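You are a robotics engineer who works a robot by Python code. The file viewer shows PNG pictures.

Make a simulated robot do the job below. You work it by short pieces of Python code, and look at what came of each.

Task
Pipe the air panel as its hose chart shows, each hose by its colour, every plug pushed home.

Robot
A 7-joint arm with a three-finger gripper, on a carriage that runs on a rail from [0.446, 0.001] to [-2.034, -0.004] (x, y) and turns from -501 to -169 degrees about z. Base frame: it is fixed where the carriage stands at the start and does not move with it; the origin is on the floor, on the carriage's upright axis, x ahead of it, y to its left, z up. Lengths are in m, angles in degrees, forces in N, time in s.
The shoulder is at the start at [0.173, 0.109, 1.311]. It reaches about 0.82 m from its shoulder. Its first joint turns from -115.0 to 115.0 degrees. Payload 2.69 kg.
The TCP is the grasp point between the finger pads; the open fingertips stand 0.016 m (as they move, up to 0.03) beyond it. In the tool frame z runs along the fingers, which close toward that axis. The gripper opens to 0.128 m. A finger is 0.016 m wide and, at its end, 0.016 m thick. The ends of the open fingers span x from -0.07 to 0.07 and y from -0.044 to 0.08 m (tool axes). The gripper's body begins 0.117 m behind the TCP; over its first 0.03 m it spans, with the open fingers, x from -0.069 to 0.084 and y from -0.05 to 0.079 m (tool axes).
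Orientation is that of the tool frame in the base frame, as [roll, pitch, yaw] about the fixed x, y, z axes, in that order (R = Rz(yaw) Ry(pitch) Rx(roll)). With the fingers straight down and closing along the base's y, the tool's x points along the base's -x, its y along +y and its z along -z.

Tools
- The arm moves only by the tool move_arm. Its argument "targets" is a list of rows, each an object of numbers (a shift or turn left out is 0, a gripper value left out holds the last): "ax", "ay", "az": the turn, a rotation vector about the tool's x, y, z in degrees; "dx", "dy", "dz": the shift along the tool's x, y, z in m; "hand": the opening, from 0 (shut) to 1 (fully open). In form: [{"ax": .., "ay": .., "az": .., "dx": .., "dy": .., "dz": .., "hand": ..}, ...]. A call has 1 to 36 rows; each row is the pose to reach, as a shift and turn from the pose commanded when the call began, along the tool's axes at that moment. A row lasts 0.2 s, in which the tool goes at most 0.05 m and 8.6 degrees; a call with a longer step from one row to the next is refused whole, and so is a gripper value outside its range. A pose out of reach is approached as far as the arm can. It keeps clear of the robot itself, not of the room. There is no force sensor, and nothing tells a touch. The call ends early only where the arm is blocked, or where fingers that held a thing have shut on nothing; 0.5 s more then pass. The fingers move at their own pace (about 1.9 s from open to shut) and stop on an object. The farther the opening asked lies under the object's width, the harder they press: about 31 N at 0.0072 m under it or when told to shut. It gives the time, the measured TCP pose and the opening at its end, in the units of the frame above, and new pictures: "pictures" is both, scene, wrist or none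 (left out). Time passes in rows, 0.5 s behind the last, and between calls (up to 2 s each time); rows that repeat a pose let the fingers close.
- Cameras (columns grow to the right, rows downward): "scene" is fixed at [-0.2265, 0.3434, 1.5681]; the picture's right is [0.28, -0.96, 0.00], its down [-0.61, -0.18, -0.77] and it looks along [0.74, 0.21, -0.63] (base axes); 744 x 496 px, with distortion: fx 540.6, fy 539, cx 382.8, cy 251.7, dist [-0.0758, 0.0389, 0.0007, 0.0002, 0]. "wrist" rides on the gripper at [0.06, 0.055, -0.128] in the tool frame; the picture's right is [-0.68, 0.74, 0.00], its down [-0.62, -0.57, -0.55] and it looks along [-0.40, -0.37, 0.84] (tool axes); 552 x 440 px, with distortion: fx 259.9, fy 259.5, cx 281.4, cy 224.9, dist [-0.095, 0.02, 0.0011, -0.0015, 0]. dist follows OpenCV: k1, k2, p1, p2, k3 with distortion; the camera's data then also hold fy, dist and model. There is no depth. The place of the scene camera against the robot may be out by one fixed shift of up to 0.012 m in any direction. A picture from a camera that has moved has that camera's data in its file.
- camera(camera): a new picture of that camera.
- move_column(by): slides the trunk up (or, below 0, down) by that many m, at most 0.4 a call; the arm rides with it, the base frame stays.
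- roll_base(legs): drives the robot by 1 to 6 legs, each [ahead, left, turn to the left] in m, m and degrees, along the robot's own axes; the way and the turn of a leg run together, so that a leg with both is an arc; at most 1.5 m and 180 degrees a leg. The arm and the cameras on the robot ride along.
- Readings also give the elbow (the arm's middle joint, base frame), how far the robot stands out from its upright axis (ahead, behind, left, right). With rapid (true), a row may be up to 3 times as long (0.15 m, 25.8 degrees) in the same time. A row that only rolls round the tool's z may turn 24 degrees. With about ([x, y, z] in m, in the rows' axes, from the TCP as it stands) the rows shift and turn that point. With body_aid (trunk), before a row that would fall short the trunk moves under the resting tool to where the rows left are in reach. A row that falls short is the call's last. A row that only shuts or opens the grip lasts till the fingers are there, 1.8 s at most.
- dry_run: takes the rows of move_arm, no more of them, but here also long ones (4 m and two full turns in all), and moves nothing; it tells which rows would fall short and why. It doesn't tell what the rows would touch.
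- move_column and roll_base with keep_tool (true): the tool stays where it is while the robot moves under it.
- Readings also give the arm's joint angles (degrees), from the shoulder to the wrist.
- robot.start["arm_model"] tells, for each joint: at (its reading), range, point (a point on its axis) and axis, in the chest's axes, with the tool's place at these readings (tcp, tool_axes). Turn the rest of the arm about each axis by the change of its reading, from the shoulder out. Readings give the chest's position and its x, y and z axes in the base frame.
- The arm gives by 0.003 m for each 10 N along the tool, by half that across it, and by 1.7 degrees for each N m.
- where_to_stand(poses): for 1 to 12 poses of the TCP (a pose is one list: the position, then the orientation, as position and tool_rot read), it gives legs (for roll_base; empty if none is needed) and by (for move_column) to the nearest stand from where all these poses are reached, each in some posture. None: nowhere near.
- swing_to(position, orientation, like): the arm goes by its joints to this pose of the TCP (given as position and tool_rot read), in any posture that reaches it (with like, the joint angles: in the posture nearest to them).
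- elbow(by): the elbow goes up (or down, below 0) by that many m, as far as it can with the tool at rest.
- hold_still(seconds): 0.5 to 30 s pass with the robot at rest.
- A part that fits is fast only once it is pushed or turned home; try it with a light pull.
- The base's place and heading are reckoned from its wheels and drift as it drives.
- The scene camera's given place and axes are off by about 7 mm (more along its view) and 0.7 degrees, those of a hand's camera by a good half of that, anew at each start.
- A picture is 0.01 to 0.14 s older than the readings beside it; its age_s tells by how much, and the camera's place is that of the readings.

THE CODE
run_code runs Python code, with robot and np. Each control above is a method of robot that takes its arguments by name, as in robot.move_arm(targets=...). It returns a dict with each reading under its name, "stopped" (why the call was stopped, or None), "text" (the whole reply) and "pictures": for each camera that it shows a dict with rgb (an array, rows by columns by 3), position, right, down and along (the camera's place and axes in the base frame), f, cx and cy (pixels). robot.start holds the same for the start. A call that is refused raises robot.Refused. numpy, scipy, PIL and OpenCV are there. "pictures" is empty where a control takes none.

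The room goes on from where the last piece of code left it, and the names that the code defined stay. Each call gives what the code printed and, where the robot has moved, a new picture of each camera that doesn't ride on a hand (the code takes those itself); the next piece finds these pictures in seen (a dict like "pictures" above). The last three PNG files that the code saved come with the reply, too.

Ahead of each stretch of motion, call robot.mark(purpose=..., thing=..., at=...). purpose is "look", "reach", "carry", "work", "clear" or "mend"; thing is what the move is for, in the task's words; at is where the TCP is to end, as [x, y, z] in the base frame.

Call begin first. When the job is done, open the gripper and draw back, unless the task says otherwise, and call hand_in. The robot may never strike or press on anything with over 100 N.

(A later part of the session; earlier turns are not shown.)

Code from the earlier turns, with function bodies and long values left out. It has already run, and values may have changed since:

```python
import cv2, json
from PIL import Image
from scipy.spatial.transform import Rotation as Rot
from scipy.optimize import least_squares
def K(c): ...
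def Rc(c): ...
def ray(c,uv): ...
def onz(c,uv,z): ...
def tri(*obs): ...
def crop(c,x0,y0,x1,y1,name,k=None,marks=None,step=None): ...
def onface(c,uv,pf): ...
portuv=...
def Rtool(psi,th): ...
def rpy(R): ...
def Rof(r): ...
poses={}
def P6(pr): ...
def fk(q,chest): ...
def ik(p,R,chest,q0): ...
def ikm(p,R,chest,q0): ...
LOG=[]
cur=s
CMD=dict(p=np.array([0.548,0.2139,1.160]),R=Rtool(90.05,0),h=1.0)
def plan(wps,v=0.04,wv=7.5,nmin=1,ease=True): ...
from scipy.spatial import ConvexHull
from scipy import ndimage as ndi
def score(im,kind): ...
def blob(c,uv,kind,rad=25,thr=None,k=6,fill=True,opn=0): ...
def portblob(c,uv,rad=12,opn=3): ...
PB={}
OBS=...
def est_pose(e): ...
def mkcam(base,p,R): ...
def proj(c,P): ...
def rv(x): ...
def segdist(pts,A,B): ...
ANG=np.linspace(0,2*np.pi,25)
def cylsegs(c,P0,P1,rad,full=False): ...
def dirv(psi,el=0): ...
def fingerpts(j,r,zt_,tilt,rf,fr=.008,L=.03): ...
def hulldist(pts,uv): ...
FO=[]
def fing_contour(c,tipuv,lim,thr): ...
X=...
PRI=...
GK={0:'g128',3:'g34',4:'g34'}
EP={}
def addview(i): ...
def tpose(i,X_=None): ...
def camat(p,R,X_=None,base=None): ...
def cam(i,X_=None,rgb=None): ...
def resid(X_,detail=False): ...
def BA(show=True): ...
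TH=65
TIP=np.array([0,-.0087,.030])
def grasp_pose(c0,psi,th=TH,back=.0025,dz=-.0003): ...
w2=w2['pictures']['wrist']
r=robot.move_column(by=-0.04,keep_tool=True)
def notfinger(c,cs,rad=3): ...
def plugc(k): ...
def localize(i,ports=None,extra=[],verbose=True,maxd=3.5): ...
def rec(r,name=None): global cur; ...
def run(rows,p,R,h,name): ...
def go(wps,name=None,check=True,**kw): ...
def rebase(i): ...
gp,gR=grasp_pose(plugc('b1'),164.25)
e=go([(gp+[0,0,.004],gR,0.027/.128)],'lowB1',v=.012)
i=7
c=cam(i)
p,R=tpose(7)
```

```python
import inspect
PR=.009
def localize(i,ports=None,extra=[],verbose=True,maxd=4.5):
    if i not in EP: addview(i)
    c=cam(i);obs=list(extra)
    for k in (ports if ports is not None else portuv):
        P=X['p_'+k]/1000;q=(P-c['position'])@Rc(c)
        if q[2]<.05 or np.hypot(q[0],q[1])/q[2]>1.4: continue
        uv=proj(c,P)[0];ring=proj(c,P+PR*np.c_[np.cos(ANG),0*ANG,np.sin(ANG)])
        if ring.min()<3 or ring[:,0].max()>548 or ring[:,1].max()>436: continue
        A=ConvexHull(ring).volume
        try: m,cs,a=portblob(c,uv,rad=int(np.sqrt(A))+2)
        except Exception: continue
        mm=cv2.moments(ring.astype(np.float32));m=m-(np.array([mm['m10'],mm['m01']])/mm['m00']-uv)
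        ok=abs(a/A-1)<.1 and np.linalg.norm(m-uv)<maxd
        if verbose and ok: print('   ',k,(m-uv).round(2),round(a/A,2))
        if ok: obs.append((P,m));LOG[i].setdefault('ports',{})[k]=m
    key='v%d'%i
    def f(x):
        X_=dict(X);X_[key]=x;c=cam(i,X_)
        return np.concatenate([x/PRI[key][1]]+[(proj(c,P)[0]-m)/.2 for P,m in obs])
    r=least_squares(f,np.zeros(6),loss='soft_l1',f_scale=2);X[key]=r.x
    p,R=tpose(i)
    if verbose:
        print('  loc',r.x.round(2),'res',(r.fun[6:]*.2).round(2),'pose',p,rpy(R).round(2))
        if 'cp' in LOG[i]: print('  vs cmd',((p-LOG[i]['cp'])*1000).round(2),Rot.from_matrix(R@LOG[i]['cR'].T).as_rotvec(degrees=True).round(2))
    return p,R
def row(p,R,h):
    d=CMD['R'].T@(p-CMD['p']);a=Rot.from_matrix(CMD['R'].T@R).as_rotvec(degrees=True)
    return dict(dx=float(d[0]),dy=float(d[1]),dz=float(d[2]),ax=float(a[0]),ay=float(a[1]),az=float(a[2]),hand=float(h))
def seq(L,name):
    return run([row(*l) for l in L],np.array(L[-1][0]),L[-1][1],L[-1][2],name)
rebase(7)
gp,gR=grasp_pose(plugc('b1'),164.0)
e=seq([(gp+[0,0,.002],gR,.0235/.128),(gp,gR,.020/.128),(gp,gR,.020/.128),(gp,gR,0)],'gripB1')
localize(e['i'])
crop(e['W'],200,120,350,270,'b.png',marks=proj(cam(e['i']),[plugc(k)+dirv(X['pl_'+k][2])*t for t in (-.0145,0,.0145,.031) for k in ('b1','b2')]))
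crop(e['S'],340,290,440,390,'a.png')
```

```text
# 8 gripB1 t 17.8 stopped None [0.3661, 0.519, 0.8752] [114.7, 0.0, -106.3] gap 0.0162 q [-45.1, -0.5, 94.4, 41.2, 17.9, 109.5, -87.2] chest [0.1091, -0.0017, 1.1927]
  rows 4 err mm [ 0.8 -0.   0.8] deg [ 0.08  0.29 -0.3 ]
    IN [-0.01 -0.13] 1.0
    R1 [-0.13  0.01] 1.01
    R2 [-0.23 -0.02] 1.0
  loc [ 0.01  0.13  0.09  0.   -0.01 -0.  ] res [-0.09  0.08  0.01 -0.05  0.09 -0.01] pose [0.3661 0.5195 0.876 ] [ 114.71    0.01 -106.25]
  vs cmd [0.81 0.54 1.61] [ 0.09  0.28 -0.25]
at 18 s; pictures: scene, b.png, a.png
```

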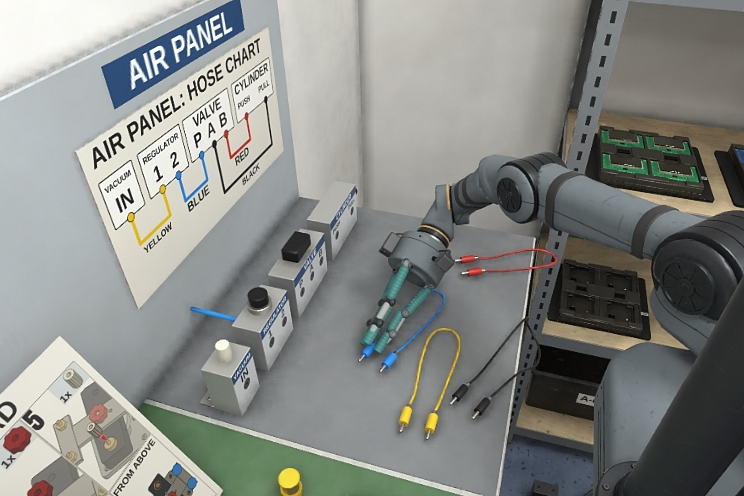

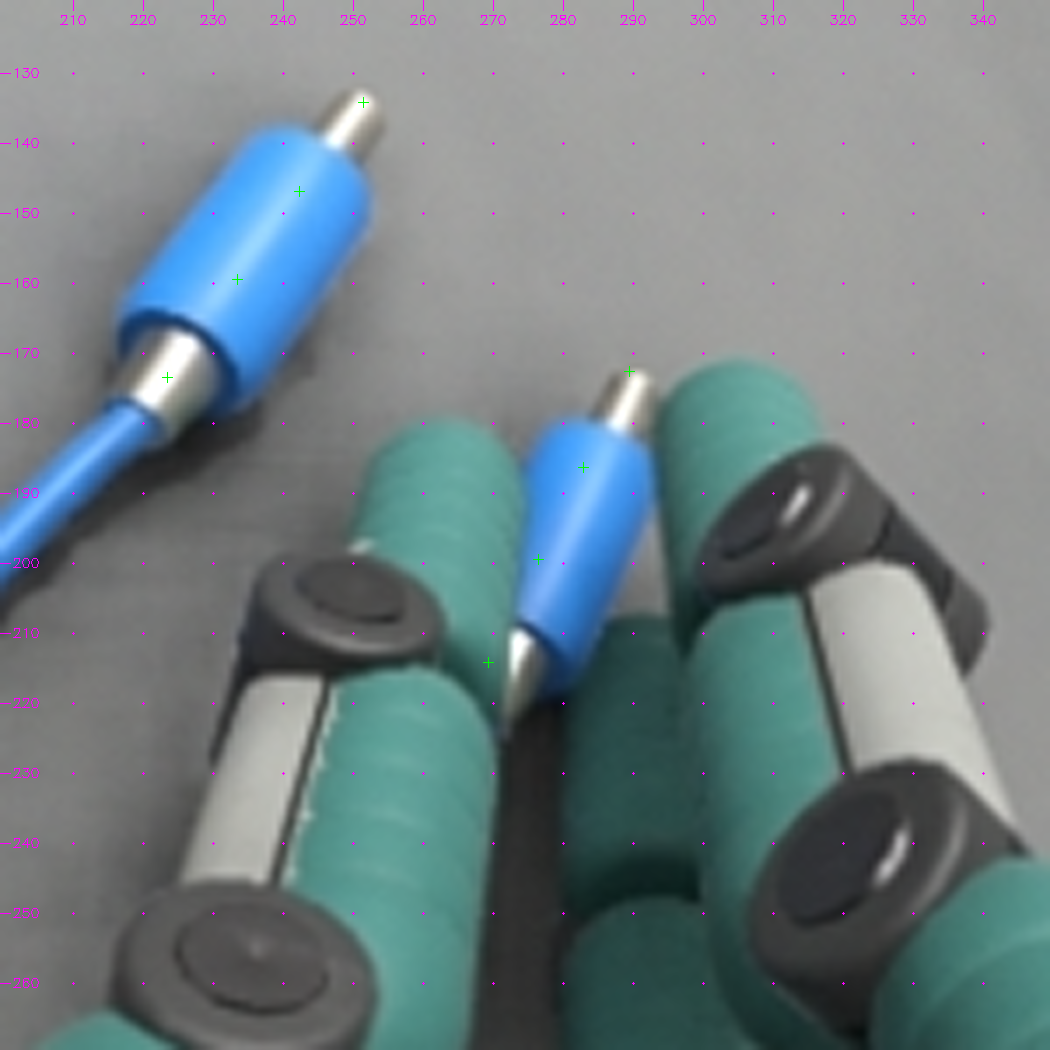

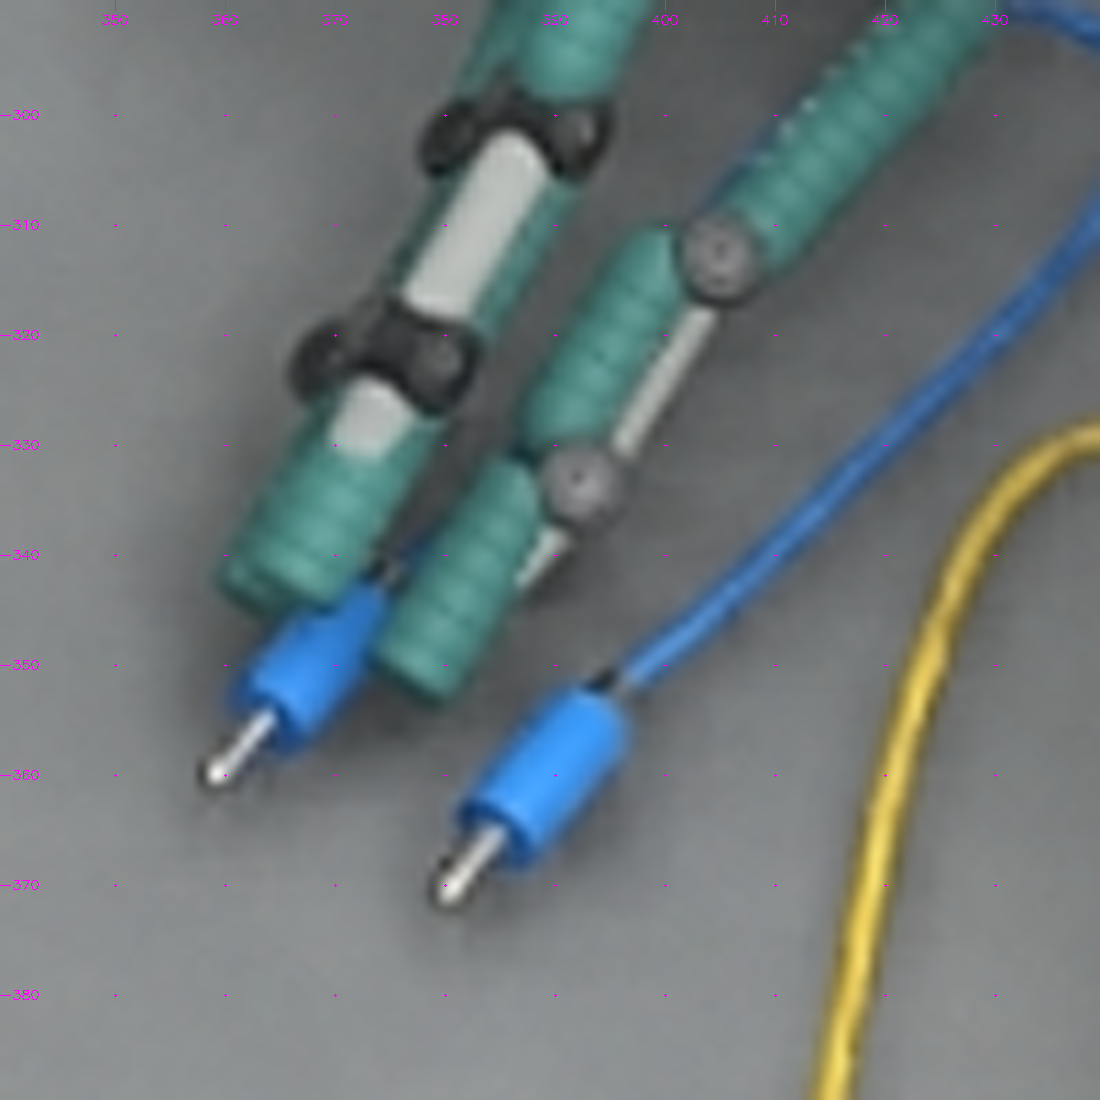

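```python
def fit_inhand(i,kind,prev=None,scene=True,th=TH,thr=None,sig=(.4,1.5,3,1.5,4),verbose=True):
    p,R=tpose(i);cw=cam(i);cs_=cam('S',rgb=LOG[i]['S']['rgb'])
    t=np.radians(th);F=np.array([[1,0,0],[0,np.sin(t),-np.cos(t)],[0,np.cos(t),np.sin(t)]]).T  # left, up, ahead in tool axes
    x0=np.array([0,-.5,3.,0,0]) if prev is None else prev
    def geo(x):
        c0=TIP+F@x[:3]/1000;a=F@np.array([np.sin(np.radians(x[3]))*np.cos(np.radians(x[4])),np.sin(np.radians(x[4])),np.cos(np.radians(x[3]))*np.cos(np.radians(x[4]))]);return c0,a
    c0,a=geo(x0);h=X['dim'][1]/2000;rad=X['dim'][0]/1000
    cw_=notfinger(cw,blob(cw,proj(cw,p+R@(c0+a*.007))[0],kind,opn=3,rad=30,thr=thr)[1],2)[::6]
    cS=notfinger(cs_,blob(cs_,proj(cs_,p+R@(c0+a*.009))[0],kind,opn=2,rad=13,thr=thr)[1],1)[::6] if scene else None
    def f(x):
        c0,a=geo(x[:5]);A,B=p+R@(c0-a*h),p+R@(c0+a*h)
        o=[(x[:5]-x0)/np.array(sig),x[5:]/.2,segdist(cw_,*cylsegs(cw,A,B,rad))/.6]
        if scene: o.append(segdist(cS+x[5:],*cylsegs(cs_,A,B,rad,True))/.7)
        return np.concatenate(o)
    r=least_squares(f,np.r_[x0,0,0],loss='soft_l1');r=least_squares(f,r.x,loss='cauchy',f_scale=1.5);sd=np.sqrt(np.diag(np.linalg.pinv(r.jac.T@r.jac)))
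    c0,a=geo(r.x[:5])
    if verbose: print('  in hand (left,up,ahead,yaw,pitch)',r.x.round(2),'+-',sd.round(2),'med',np.median(r.fun[7:]).round(2),'world c',p+R@c0,'dir',R@a)
    LOG[i]['inhand']=(r.x[:5],c0,a)
    return r.x[:5],c0,a
def overlay(i,c0w,aw,name,extra=None,wr=45,sr=22):
    outs=[]
    for c,rad_ in ((cam(i),wr),(cam('S',rgb=LOG[i]['S']['rgb']),sr)):
        h=X['dim'][1]/2000;u,v=proj(c,c0w+aw*.015)[0];x0=max(0,int(u)-rad_);y0=max(0,int(v)-rad_);k=800/(2*rad_)
        x0=min(x0,c['rgb'].shape[1]-2*rad_);y0=min(y0,c['rgb'].shape[0]-2*rad_)
        o=cv2.resize(np.ascontiguousarray(c['rgb'][y0:y0+2*rad_,x0:x0+2*rad_]),(800,800),interpolation=cv2.INTER_CUBIC)
        T=lambda q:tuple(int(z) for z in (q-[x0,y0]+.5)*k)
        for A,B,rr in ((c0w-aw*h,c0w+aw*h,X['dim'][0]/1000),(c0w+aw*h,c0w+aw*.0285,.003)):
            for a_,b_ in zip(*cylsegs(c,A,B,rr)): cv2.line(o,T(a_),T(b_),(255,0,255),1)
        cv2.drawMarker(o,T(proj(c,c0w+aw*.031)[0]),(255,0,255),cv2.MARKER_CROSS,10,1)
        if extra is not None:
            for q in proj(c,extra): cv2.drawMarker(o,T(q),(0,255,0),cv2.MARKER_CROSS,8,1)
        outs.append(o)
    Image.fromarray(np.hstack(outs)).save(name)
ih8=fit_inhand(8,'b',sig=(1,1,3,2,.5))
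robot.mark(purpose='carry',thing='blue hose plug to VALVE P',at=[float(x) for x in poses['P'][0]])
mp,mR=grasp_pose(np.array([.355,.548,.886]),146)
e=go([(gp+[0.001,0.001,.012],gR),(mp,mR)],'liftB1',v=.02,wv=6)
p,R=localize(e['i']);ih=fit_inhand(e['i'],'b',prev=ih8[0],sig=(.5,1,1,2,8))
overlay(e['i'],p+R@ih[1],R@ih[2],'a.png')
crop(e['W'],0,0,552,440,'b.png',k=2)
```

```text
in hand (left,up,ahead,yaw,pitch) [-0.41 -1.54  3.77 -1.45 -0.5   0.04  0.04] +- [0.27 0.4  0.42 1.12 0.56 0.17 0.18] med 0.19 world c [0.34   0.5276 0.8541] dir [-0.9526  0.3041 -0.0035]
# 9 liftB1 t 20.2 stopped None [0.3754, 0.5355, 0.9051] [115.1, -0.3, -124.3] gap 0.0162 q [-48.9, 7.8, 77.1, 78.6, 41.0, 86.8, -90.4] chest [0.1087, -0.0014, 1.1927]
  rows 5 err mm [-1.2  2.  -1.2] deg [-0.3   0.09 -0.3 ]
    IN [1.05 1.45] 1.0
    R1 [1.07 1.36] 0.99
    R2 [1.01 1.19] 0.99
    P [1.01 1.21] 0.99
  loc [-1.09 -1.33 -0.1  -0.    0.01  0.04] res [-0.07 -0.17 -0.06 -0.07  0.    0.08 -0.01 -0.01] pose [0.3755 0.5343 0.9054] [ 115.08   -0.31 -124.12]
  vs cmd [-1.11  0.89 -0.9 ] [-0.3   0.1  -0.12]
  in hand (left,up,ahead,yaw,pitch) [-0.12 -1.1   3.18 -1.32 -0.48 -0.03  0.15] +- [0.26 0.41 0.43 0.99 0.68 0.18 0.2 ] med 0.21 world c [0.3534 0.5493 0.8837] dir [-0.8147  0.5798 -0.01  ]
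at 21 s; pictures: scene, a.png, b.png
```

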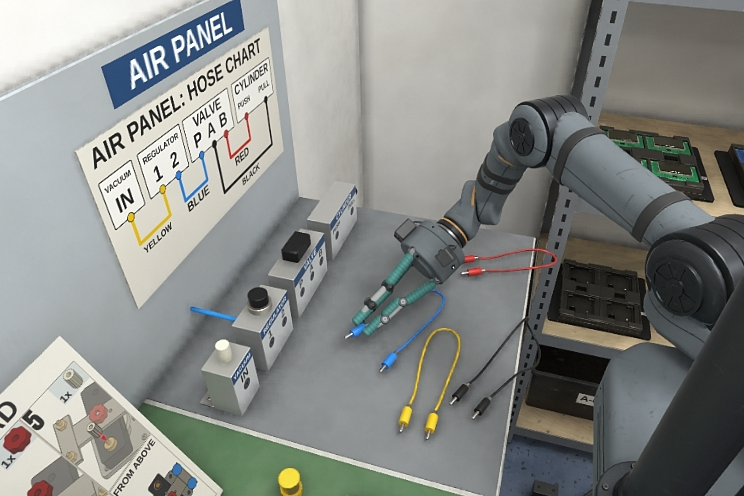

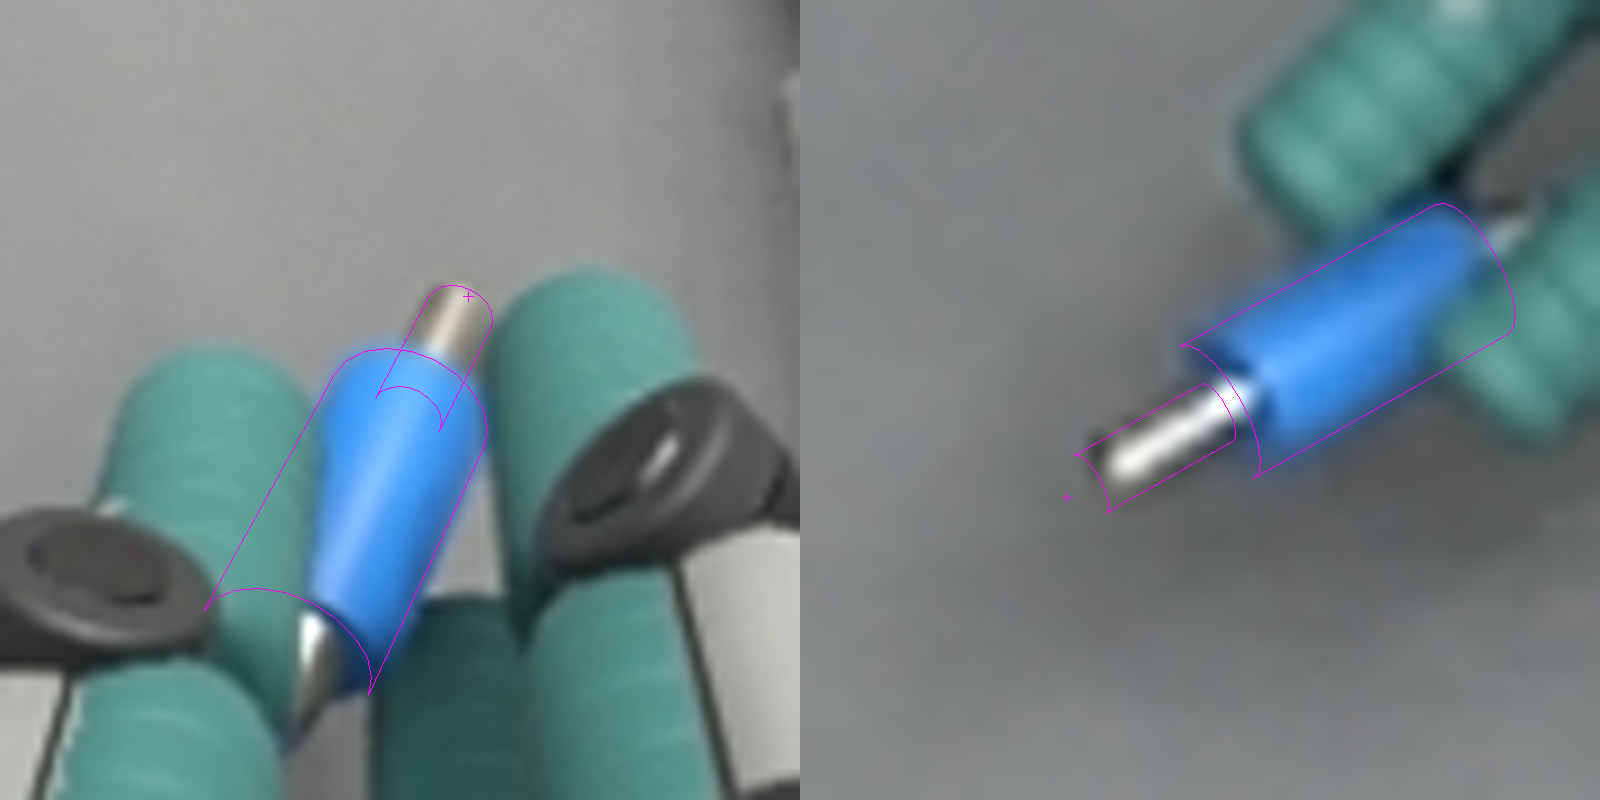

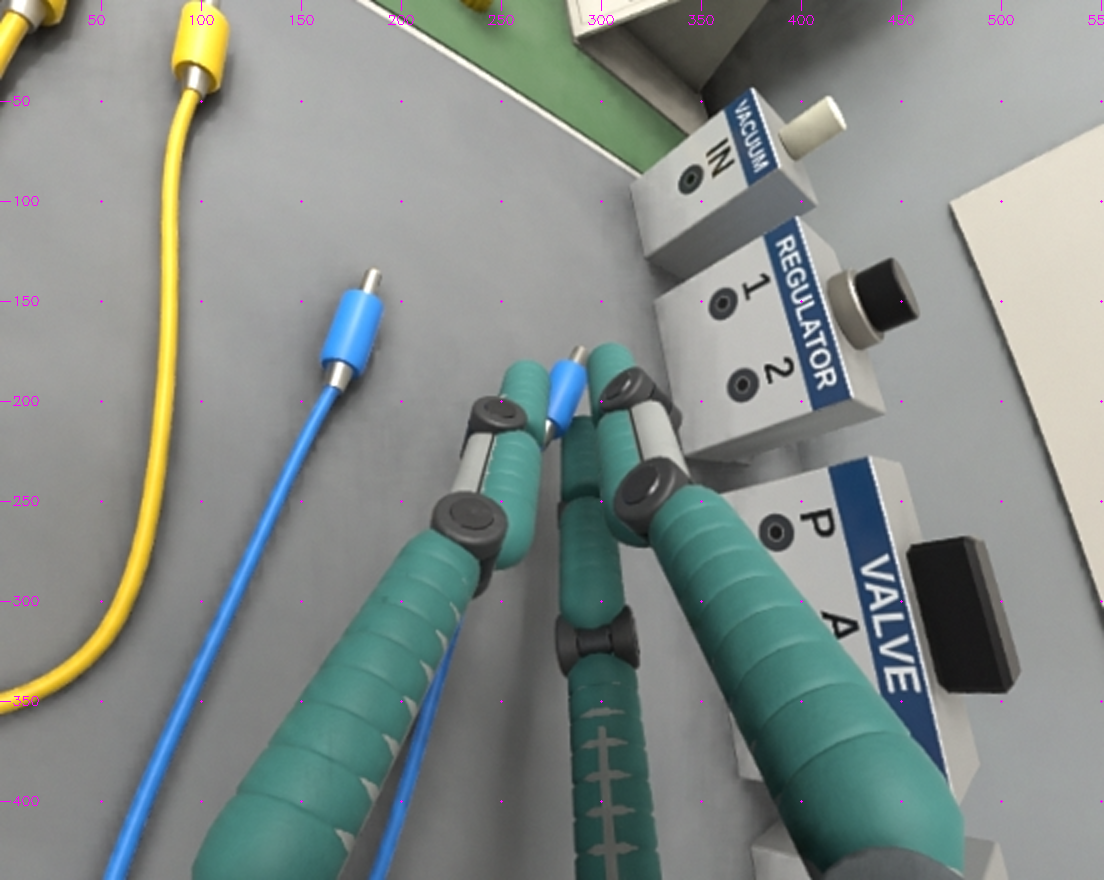

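```python
def axis(): return dirv(90+X['face'][1])
def port_pose(k,ih,d,R0=None):
    """tool pose with the pin's tip d before the face"""
    _,c0,a=ih;n=axis()
    if R0 is None: R0=Rtool(90+X['face'][1],TH)
    v=np.cross(R0@a,n);R=Rot.from_rotvec(v/np.linalg.norm(v)*np.arcsin(np.linalg.norm(v))).as_matrix()@R0
    return X['p_'+k]/1000-n*d-R@(c0+a*.031),R
def tiperr(i,k,ih):
    p,R=tpose(i);t=p+R@(ih[1]+ih[2]*.031)-X['p_'+k]/1000;a=R@ih[2]
    print('  tip-port mm',(t*1000).round(2),'yaw',round(np.degrees(np.arctan2(a[1],a[0])),2),'pitch',round(np.degrees(np.arcsin(a[2])),2));return t
pp,pR=port_pose('P',ih,.016)
mp,mR=grasp_pose(np.array([.392,.598,.896]),105)
e=go([(mp,mR),(pp,pR)],'preP',v=.025,wv=7)
p,R=localize(e['i']);ih=fit_inhand(e['i'],'b',prev=ih[0],sig=(.4,.6,.6,1.5,3));tiperr(e['i'],'P',ih)
overlay(e['i'],p+R@ih[1],R@ih[2],'a.png',extra=[X['p_P']/1000])
crop(e['W'],0,0,552,440,'b.png',k=2)
```

```text
# 10 preP t 25.3 stopped None [0.4039, 0.5988, 0.9147] [114.7, -0.1, -178.5] gap 0.0162 q [-73.4, 29.0, 68.1, 121.5, 110.8, 85.6, -122.1] chest [0.1092, -0.0013, 1.1927]
  rows 9 err mm [-0.1  1.4 -0.9] deg [-0.18  0.1   0.05]
    R1 [2.07 2.29] 1.0
    R2 [1.57 1.63] 0.98
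    P [1.01 0.8 ] 0.96
    B [0.83 0.39] 0.98
    PUSH [ 0.5  -0.07] 0.95
    PULL [ 0.61 -0.14] 0.91
  loc [-1.44 -0.81  0.37  0.    0.08 -0.02] res [-0.06 -0.17  0.03 -0.05  0.09  0.11 -0.1  -0.02  0.05  0.14 -0.15  0.02] pose [0.4016 0.5973 0.9149] [ 114.68   -0.22 -178.51]
  vs cmd [-2.41 -0.03 -0.76] [-0.16  0.22  0.05]
  in hand (left,up,ahead,yaw,pitch) [-0.01 -0.83  3.1  -1.17 -0.55 -0.27  0.11] +- [0.23 0.38 0.41 0.91 0.61 0.32 0.17] med 0.22 world c [0.4008 0.6241 0.8936] dir [-0.0056  1.     -0.004 ]
  tip-port mm [ -2.7  -16.17  -0.69] yaw 90.32 pitch -0.23
at 26 s; pictures: scene, a.png, b.png
```

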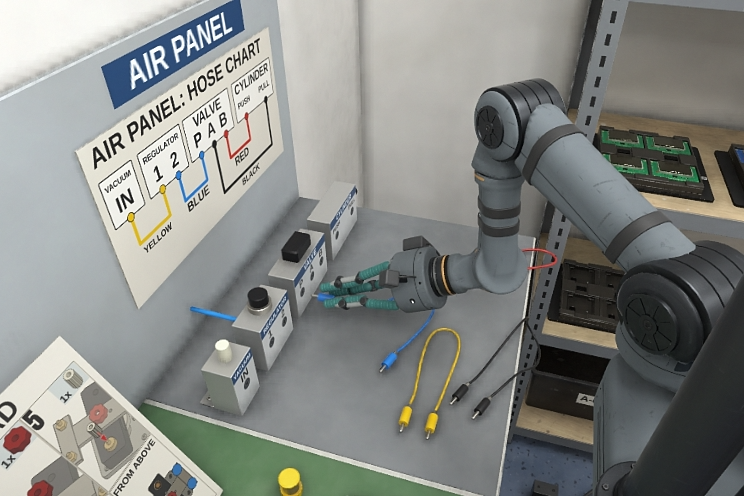

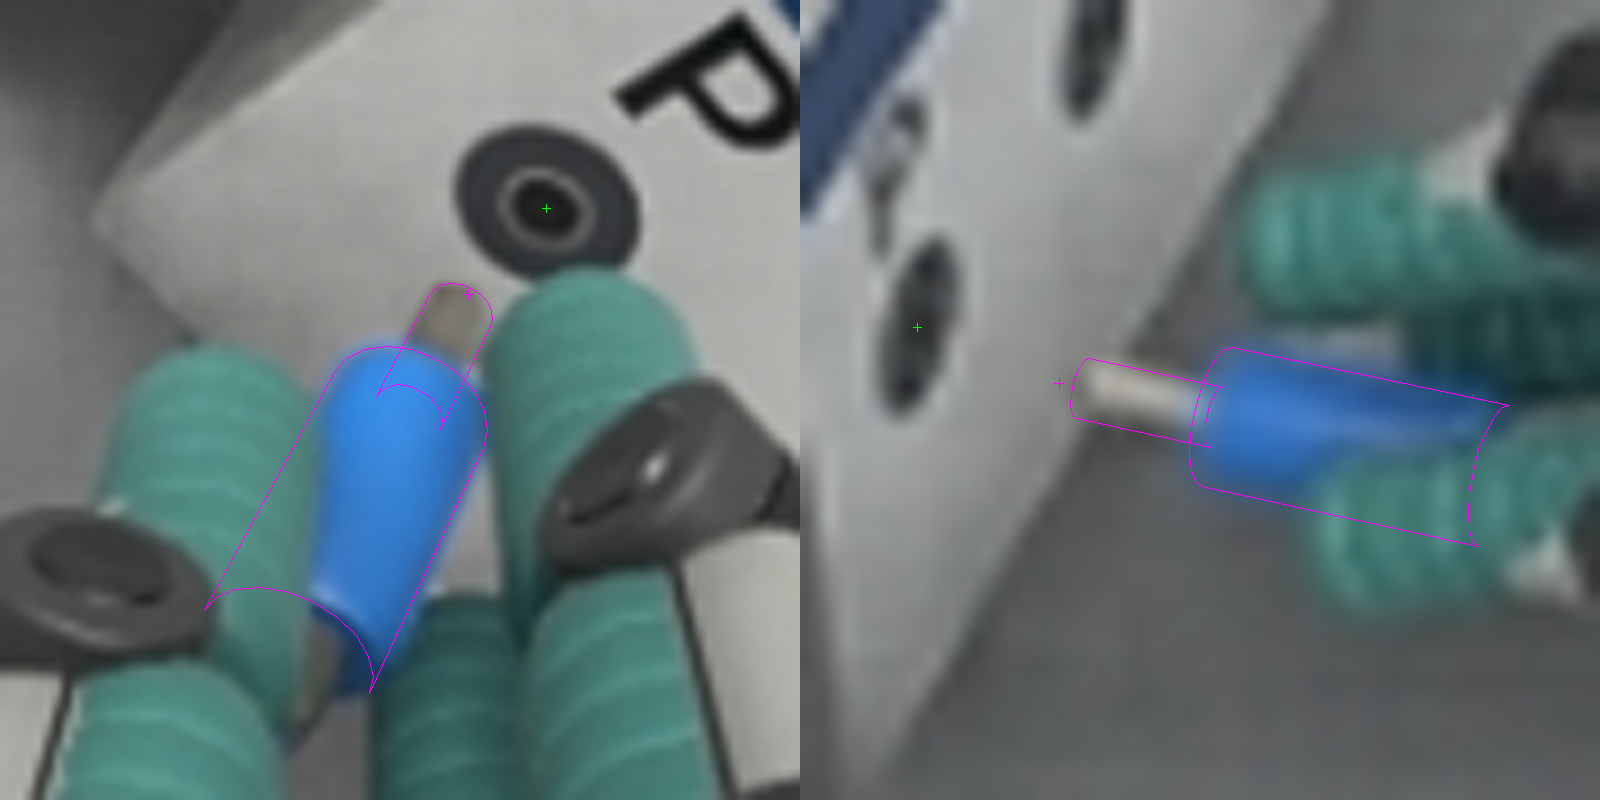

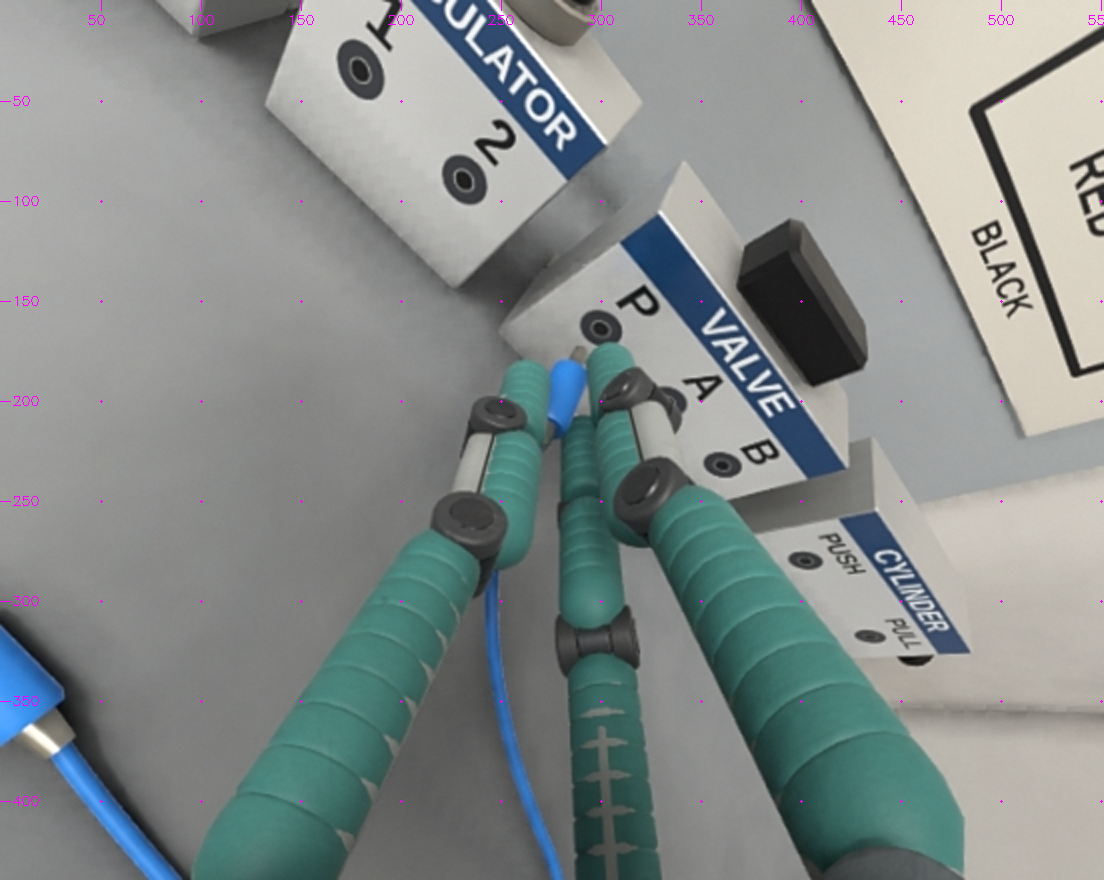

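```python
LOG[10]['ports'].pop('P')
for i in range(3,8): localize(i,verbose=False)
def addports(i):
    global OBS
    d=LOG[i].get('ports',{})
    OBS=[o for o in OBS if not(o[0]==i and o[1] in d)]+[(i,k,m,.15) for k,m in d.items()]
for i in range(3,11): addports(i)
X['g16']=np.array([16.1,29.8,-1.]);PRI['g16']=(np.array([16.1,29.7,-1.]),np.array([.5,.5,2]))
for i in (8,9,10):
    GK[i]='g16';p,R=tpose(i)
for i,uv,lim in ((9,None,6),(10,None,5)):
    p,R=tpose(i);uv=proj(cam('S'),p+R@np.array([0,.0161,.028]))[0]
    FO.append(('S',i,0,fing_contour(LOG[i]['S'],uv,lim,25)))
FO.append(('W',9,2,fing_contour(LOG[9]['W'],(262,183),12,25)[::2]))
cs=fing_contour(LOG[9]['W'],(304,174),12,25);FO.append(('W',9,0,cs[cs[:,1]<181][::2]))
BA(False)
for k in ['w','s','dim','zp','face','g16']+['p_'+k for k in portuv]+['v%d'%i for i in EP]: print(k,X[k].round(2))
ih=fit_inhand(10,'b',prev=ih[0],sig=(.4,.6,.6,1.5,3));tiperr(10,'P',ih)
print('block bottom',onface(cam(10),(248.7,164.3),[0,.6712]),onface(cam(10),(227.5,143.5),[0,.6712]))
```

```text
cost 131.67860426218786 1155 time 13.436131954193115 8
{('pri', 'rf'): 1.7, ('pri', 'v9'): 1.3, ('o', 'S', 'B'): 1.0, ('pl', 6, 'y1'): 1.0}
w [ 0.54 -1.91 -1.5   0.46  0.18  0.22]
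s [  2.78 -16.35  -8.24   0.1    0.01   0.87]
dim [ 6.93 28.83]
zp [854.3]
face [671.44   0.11 894.05]
g16 [16.11 29.36 -0.58]
p_IN [194.05 671.04 894.04]
p_R1 [280.15 671.23 894.04]
p_R2 [328.32 671.32 894.06]
p_P [404.36 671.43 894.06]
p_A [449.44 671.51 894.04]
p_B [494.53 671.61 894.05]
p_PUSH [579.72 671.78 894.06]
p_PULL [669.65 671.93 894.07]
v0 [ 0.29 -0.31  0.31  0.01 -0.06 -0.03]
v2 [ 0.12  0.36  0.24  0.03 -0.01  0.  ]
v3 [ 0.45  0.45  0.5  -0.02  0.01 -0.05]
v4 [ 0.52  0.32 -0.21 -0.    0.01 -0.02]
v5 [-0.13  0.   -0.06  0.01 -0.02  0.  ]
v6 [-0.29  0.37 -0.06  0.02 -0.01  0.01]
v7 [ 0.31 -0.91 -0.41 -0.   -0.   -0.  ]
v8 [ 0.14  0.25 -0.06 -0.   -0.02 -0.01]
v9 [-0.78 -1.28 -0.15 -0.    0.01  0.03]
v10 [-0.67 -0.25  0.2   0.    0.03 -0.01]
  in hand (left,up,ahead,yaw,pitch) [-0.06 -0.69  2.66 -1.29 -0.53 -0.26  0.11] +- [0.24 0.4  0.45 0.91 0.61 0.32 0.17] med 0.22 world c [0.4017 0.6242 0.8936] dir [-0.0038  1.     -0.0037]
  tip-port mm [ -2.79 -16.25  -0.6 ] yaw 90.22 pitch -0.21
block bottom [0.379  0.6712 0.8527] [0.3535 0.6712 0.8525]
at 26 s; pictures: none, as the robot has not moved
```

```python
def approach(k,d,kind,name,v=.008,scene=True,fit=True):
    global ih
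    rebase(len(LOG)-1)
    pp,pR=port_pose(k,ih,d)
    e=go([(pp,pR)],name,v=v)
    p,R=localize(e['i'],ports=[x for x in portuv if x!=k and x not in DONE])
    if fit: ih=fit_inhand(e['i'],kind,prev=ih[0],sig=(.4,.6,.6,1.5,3),scene=scene)
    tiperr(e['i'],k,ih)
    overlay(e['i'],p+R@ih[1],R@ih[2],'a.png',extra=[X['p_'+k]/1000])
    return e
DONE=[]
e=approach('P',.002,'b','mouthP')
```

```text
# 11 mouthP t 29.8 stopped None [0.4044, 0.6127, 0.9146] [114.4, 0.3, -178.4] gap 0.016 q [-73.8, 27.7, 68.3, 118.8, 112.7, 83.6, -119.8] chest [0.109, -0.0012, 1.1927]
  rows 2 err mm [-0.6  0.6 -0.5] deg [ 0.08 -0.29  0.2 ]
    R1 [ 0.67 -0.75] 1.02
    R2 [ 0.6  -0.81] 1.0
    PULL [ 0.38 -0.78] 0.91
  loc [ 0.08 -0.69 -0.35 -0.01  0.02 -0.03] res [-0.   -0.02 -0.    0.02 -0.06  0.11] pose [0.4048 0.6121 0.9146] [ 114.44    0.31 -178.41]
  vs cmd [-0.25  0.03 -0.49] [ 0.04 -0.31  0.19]
  in hand (left,up,ahead,yaw,pitch) [-0.01 -0.53  2.44 -1.32 -0.32 -0.22  0.14] +- [0.22 0.37 0.4  0.9  0.63 0.27 0.18] med 0.19 world c [0.4041 0.6383 0.8937] dir [-0.0047  1.      0.0043]
  tip-port mm [-0.36 -2.17 -0.18] yaw 90.27 pitch 0.25
at 30 s; pictures: scene, a.png
```

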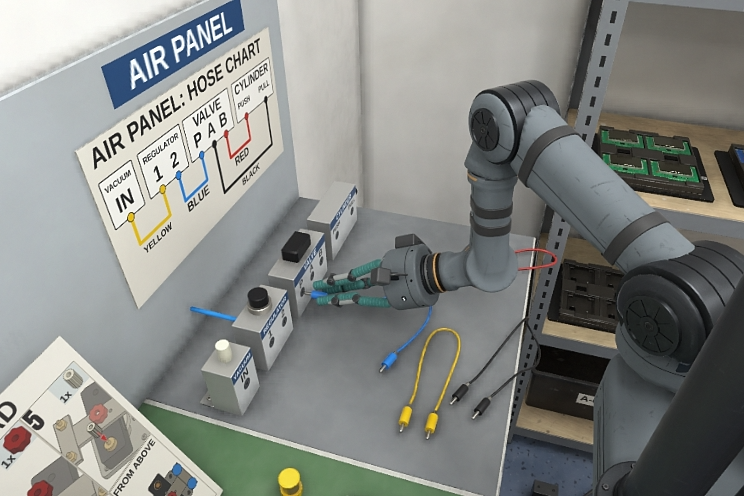

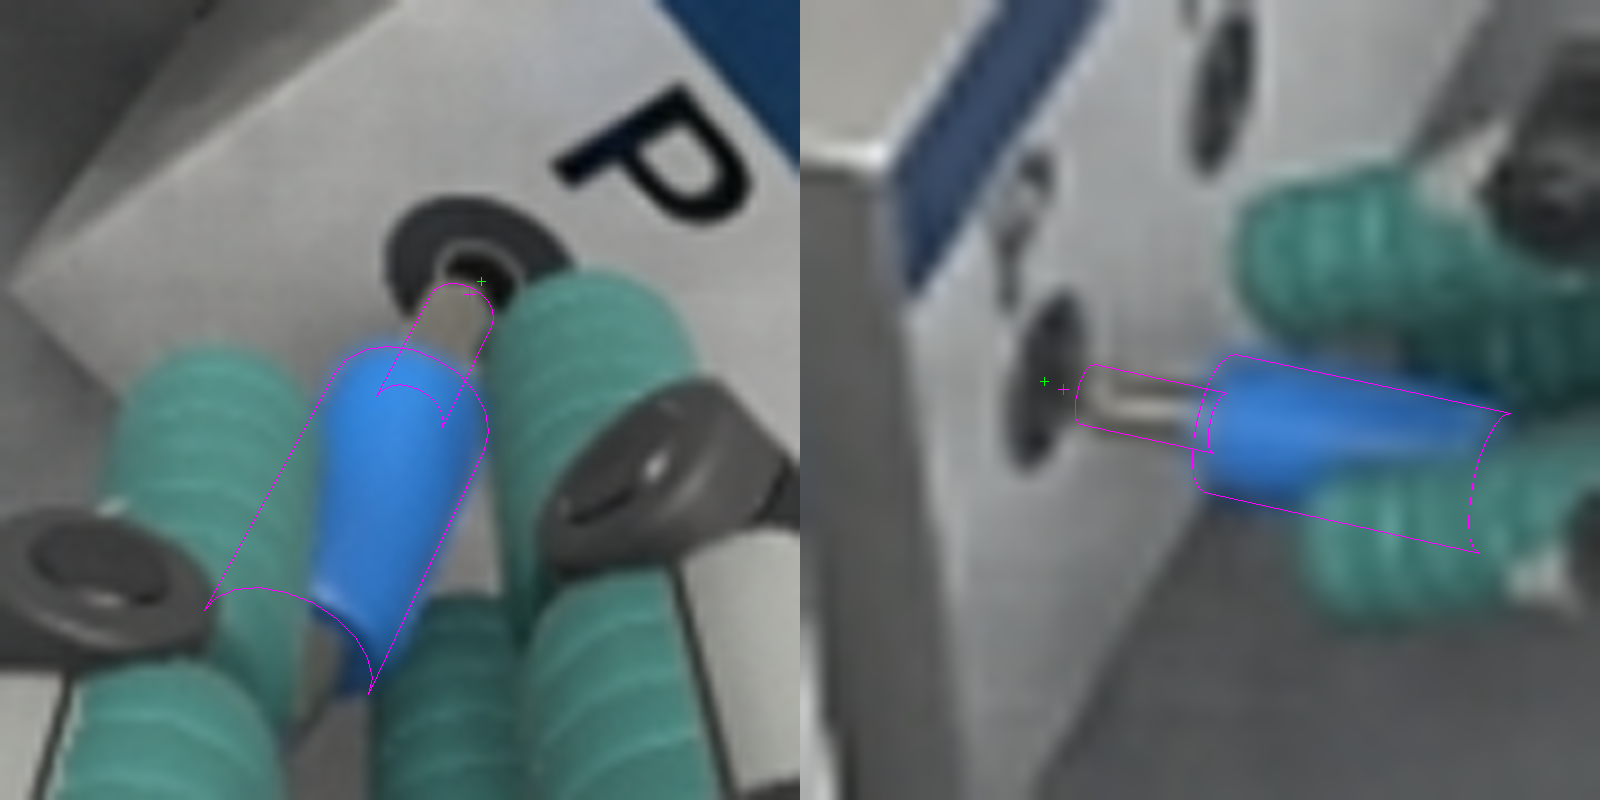

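```python
robot.mark(purpose='work',thing='blue hose plug into VALVE P',at=[float(x) for x in port_pose('P',ih,-.0166)[0]])
e=approach('P',-.010,'b','halfP',v=.004)
```

```text
# 12 halfP t 32.0 stopped None [0.4052, 0.6231, 0.9159] [115.2, -0.2, -178.7] gap 0.0163 q [-73.9, 26.4, 67.7, 116.9, 114.6, 80.6, -116.3] chest [0.1091, -0.0017, 1.1927]
  rows 4 err mm [ 0.2 -1.3  0.9] deg [-0.53  0.19 -0.13]
    R1 [ 1.06 -0.28] 1.02
    R2 [ 0.94 -0.26] 1.01
  loc [-0.29 -0.4  -0.36 -0.   -0.01  0.01] res [-0.03  0.01 -0.02  0.  ] pose [0.4057 0.6218 0.9152] [ 115.14   -0.17 -178.75]
  vs cmd [ 0.65 -2.55  0.23] [-0.46  0.17 -0.18]
  in hand (left,up,ahead,yaw,pitch) [ 0.1  -0.41  2.4  -1.62 -0.32 -0.14 -0.  ] +- [0.22 0.35 0.38 0.92 0.62 0.22 0.16] med 0.24 world c [0.405  0.6477 0.8942] dir [ 0.0065  0.9999 -0.008 ]
  tip-port mm [ 0.8   7.23 -0.11] yaw 89.63 pitch -0.46
at 33 s; pictures: scene, a.png
```

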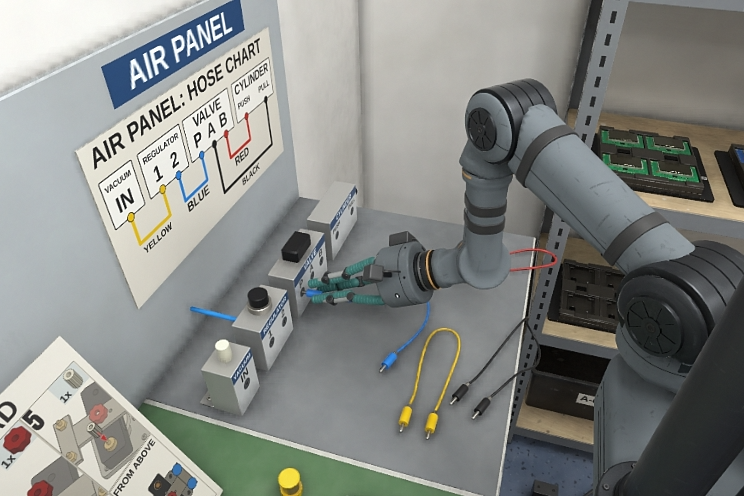

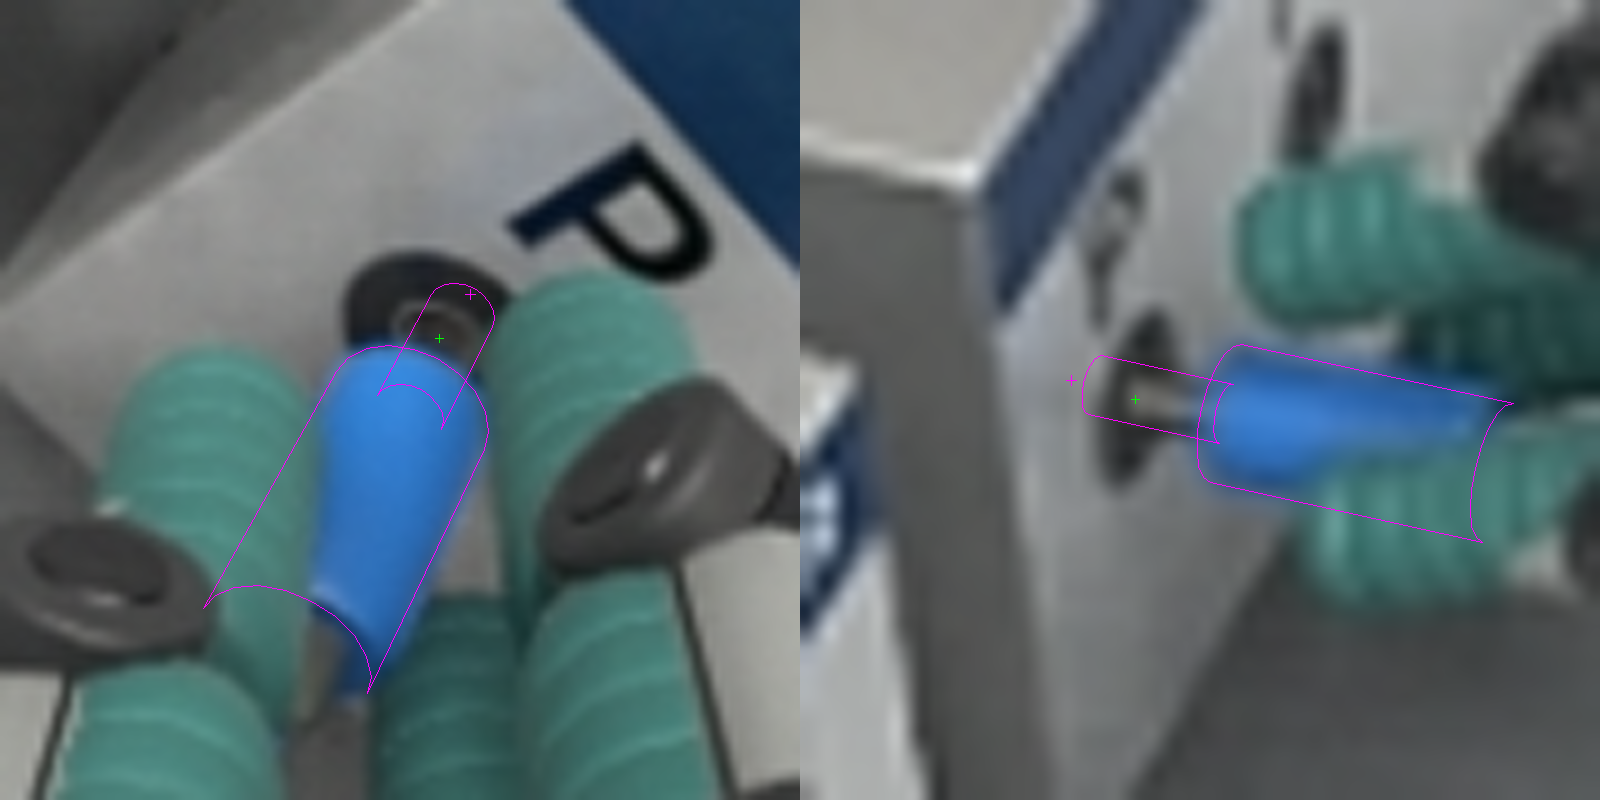

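```python
def push(k,dist,kind,name,v=.004,side=(0,0,0),scene=True,fit=True,img='a.png'):
    global ih
    e=go([(CMD['p']+axis()*dist+np.array(side),CMD['R'])],name,v=v,ease=False)
    p,R=localize(e['i'],ports=[x for x in portuv if x!=k and x not in DONE])
    if fit: ih=fit_inhand(e['i'],kind,prev=ih[0],sig=(.4,.6,1.5,1.5,3),scene=scene)
    tiperr(e['i'],k,ih)
    overlay(e['i'],p+R@ih[1],R@ih[2],img,extra=[X['p_'+k]/1000])
    return e
e=push('P',.0126,'b','homeP',side=(-.0003,0,0))
```

```text
# 13 homeP t 36.0 stopped None [0.4067, 0.631, 0.9158] [115.3, -0.2, -178.9] gap 0.0163 q [-74.2, 25.5, 67.8, 115.1, 116.0, 79.0, -114.3] chest [0.1089, -0.001, 1.1924]
  rows 4 err mm [ 2.  -6.   0.8] deg [-0.63  0.19 -0.33]
    R1 [ 1.01 -0.04] 1.02
    R2 [1.14 0.12] 1.01
  loc [-0.49 -0.13 -0.45 -0.   -0.01  0.  ] res [ 0.05  0.05 -0.12 -0.06] pose [0.4055 0.6308 0.9155] [ 115.2    -0.16 -178.85]
  vs cmd [ 0.76 -6.19  0.5 ] [-0.53  0.15 -0.27]
  in hand (left,up,ahead,yaw,pitch) [ 0.06 -0.51  2.63 -1.87  0.32  0.01 -0.01] +- [0.24 0.4  0.45 0.92 0.66 0.17 0.16] med 0.28 world c [0.4048 0.6568 0.8943] dir [0.0125 0.9999 0.002 ]
  tip-port mm [ 0.85 16.4   0.35] yaw 89.28 pitch 0.11
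at 37 s; pictures: scene, a.png
```

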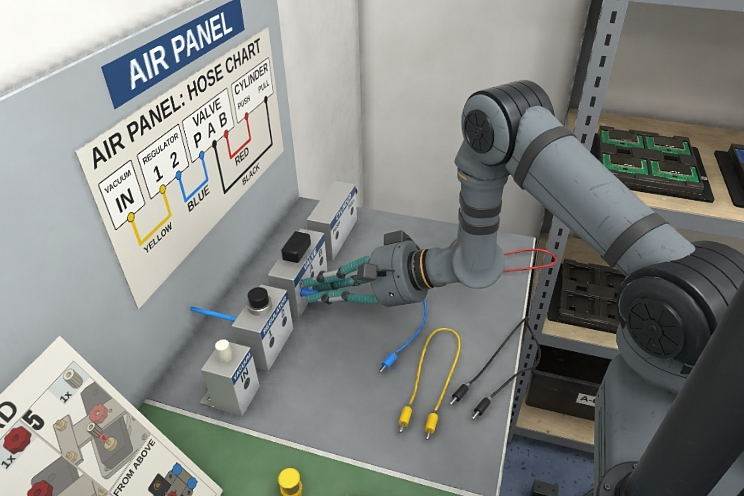

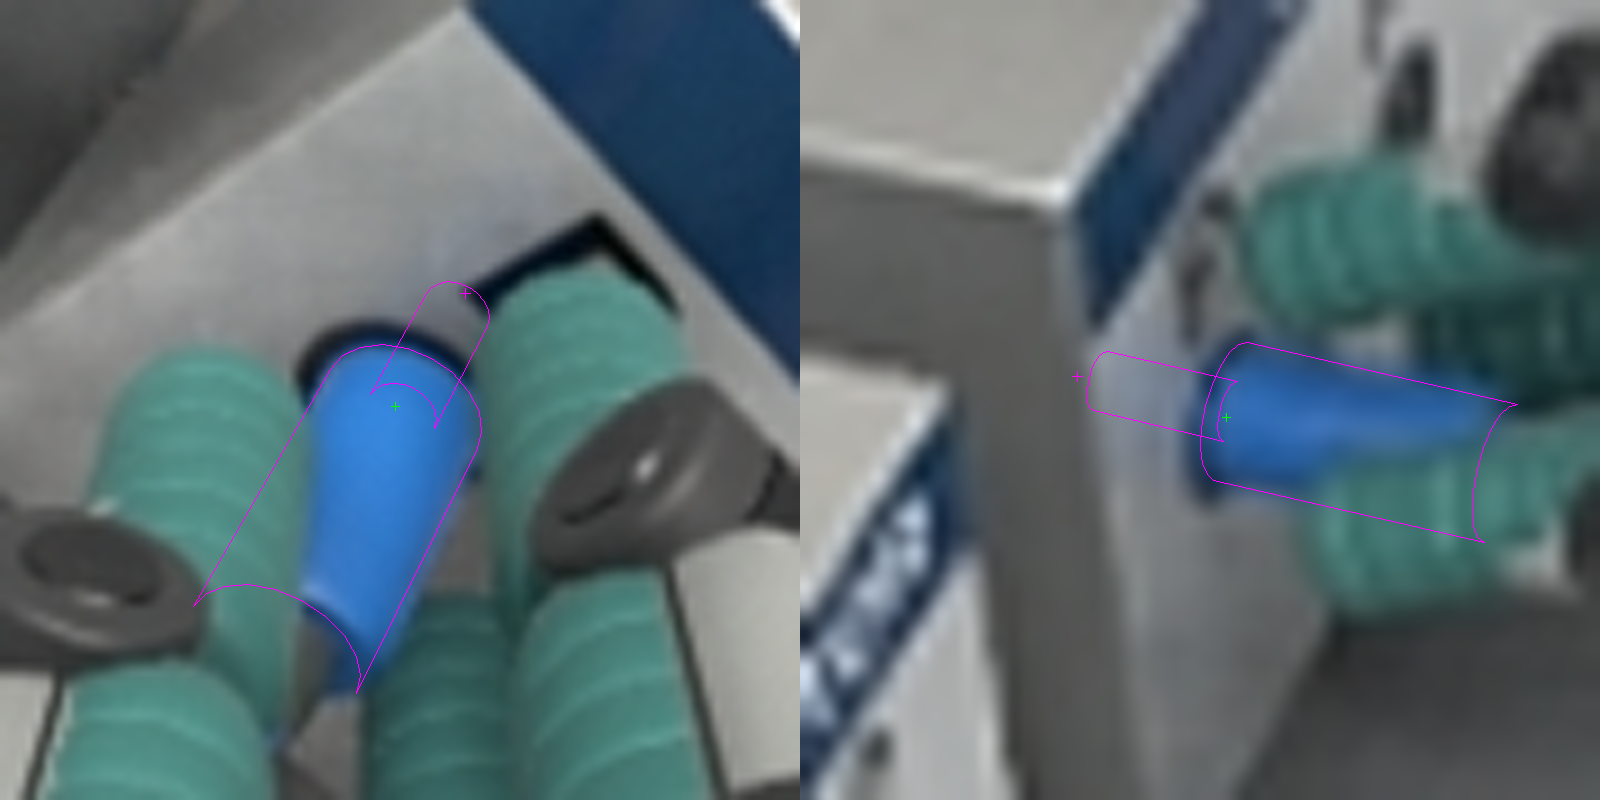

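```python
e=push('P',.002,'b','firmP',img='b.png')
e=push('P',-.0120,'b','pullP')
```

```text
# 14 firmP t 39.1 stopped None [0.4065, 0.6322, 0.914] [115.3, -0.2, -178.9] gap 0.0163 q [-74.3, 25.4, 67.9, 114.9, 116.2, 78.8, -114.1] chest [0.1089, -0.0015, 1.1924]
  rows 1 err mm [ 1.8 -6.8 -1. ] deg [-0.63  0.19 -0.33]
    R1 [1.01 1.99] 1.0
    R2 [0.78 1.63] 0.99
  loc [-0.96  0.1   0.42  0.    0.01  0.  ] res [ 0.   -0.06 -0.02 -0.01] pose [0.4053 0.6317 0.9151] [ 115.24   -0.21 -178.88]
  vs cmd [ 0.6  -7.22  0.07] [-0.56  0.2  -0.31]
  in hand (left,up,ahead,yaw,pitch) [ 0.08 -0.46  2.53 -1.93 -0.02 -0.04  0.06] +- [0.24 0.4  0.45 0.87 0.62 0.18 0.17] med 0.2 world c [0.4046 0.6577 0.8939] dir [ 0.0141  0.9999 -0.0046]
  tip-port mm [ 0.72 17.26 -0.26] yaw 89.19 pitch -0.26
# 15 pullP t 41.2 stopped None [0.4063, 0.6319, 0.9138] [114.6, 0.0, -178.8] gap 0.0163 q [-74.4, 26.0, 68.1, 115.7, 115.5, 80.8, -116.0] chest [0.1119, 0.0015, 1.1931]
  rows 3 err mm [ 1.6  4.9 -1.2] deg [ 0.08  0.01 -0.23]
    R1 [1.36 2.69] 1.0
    R2 [0.99 2.19] 0.99
  loc [-1.27  0.1   0.61  0.    0.01  0.  ] res [-0.02 -0.07  0.   -0.01] pose [0.4052 0.6317 0.9146] [ 114.54   -0.02 -178.78]
  vs cmd [ 0.44  4.71 -0.39] [ 0.13  0.02 -0.21]
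  in hand (left,up,ahead,yaw,pitch) [ 0.1  -0.4   2.38 -2.11 -0.6  -0.06  0.1 ] +- [0.24 0.4  0.44 0.91 0.61 0.18 0.17] med 0.2 world c [0.4045 0.6577 0.8939] dir [ 0.0155  0.9999 -0.0026]
  tip-port mm [ 0.64 17.29 -0.28] yaw 89.11 pitch -0.15
at 42 s; pictures: scene, b.png, a.png
```

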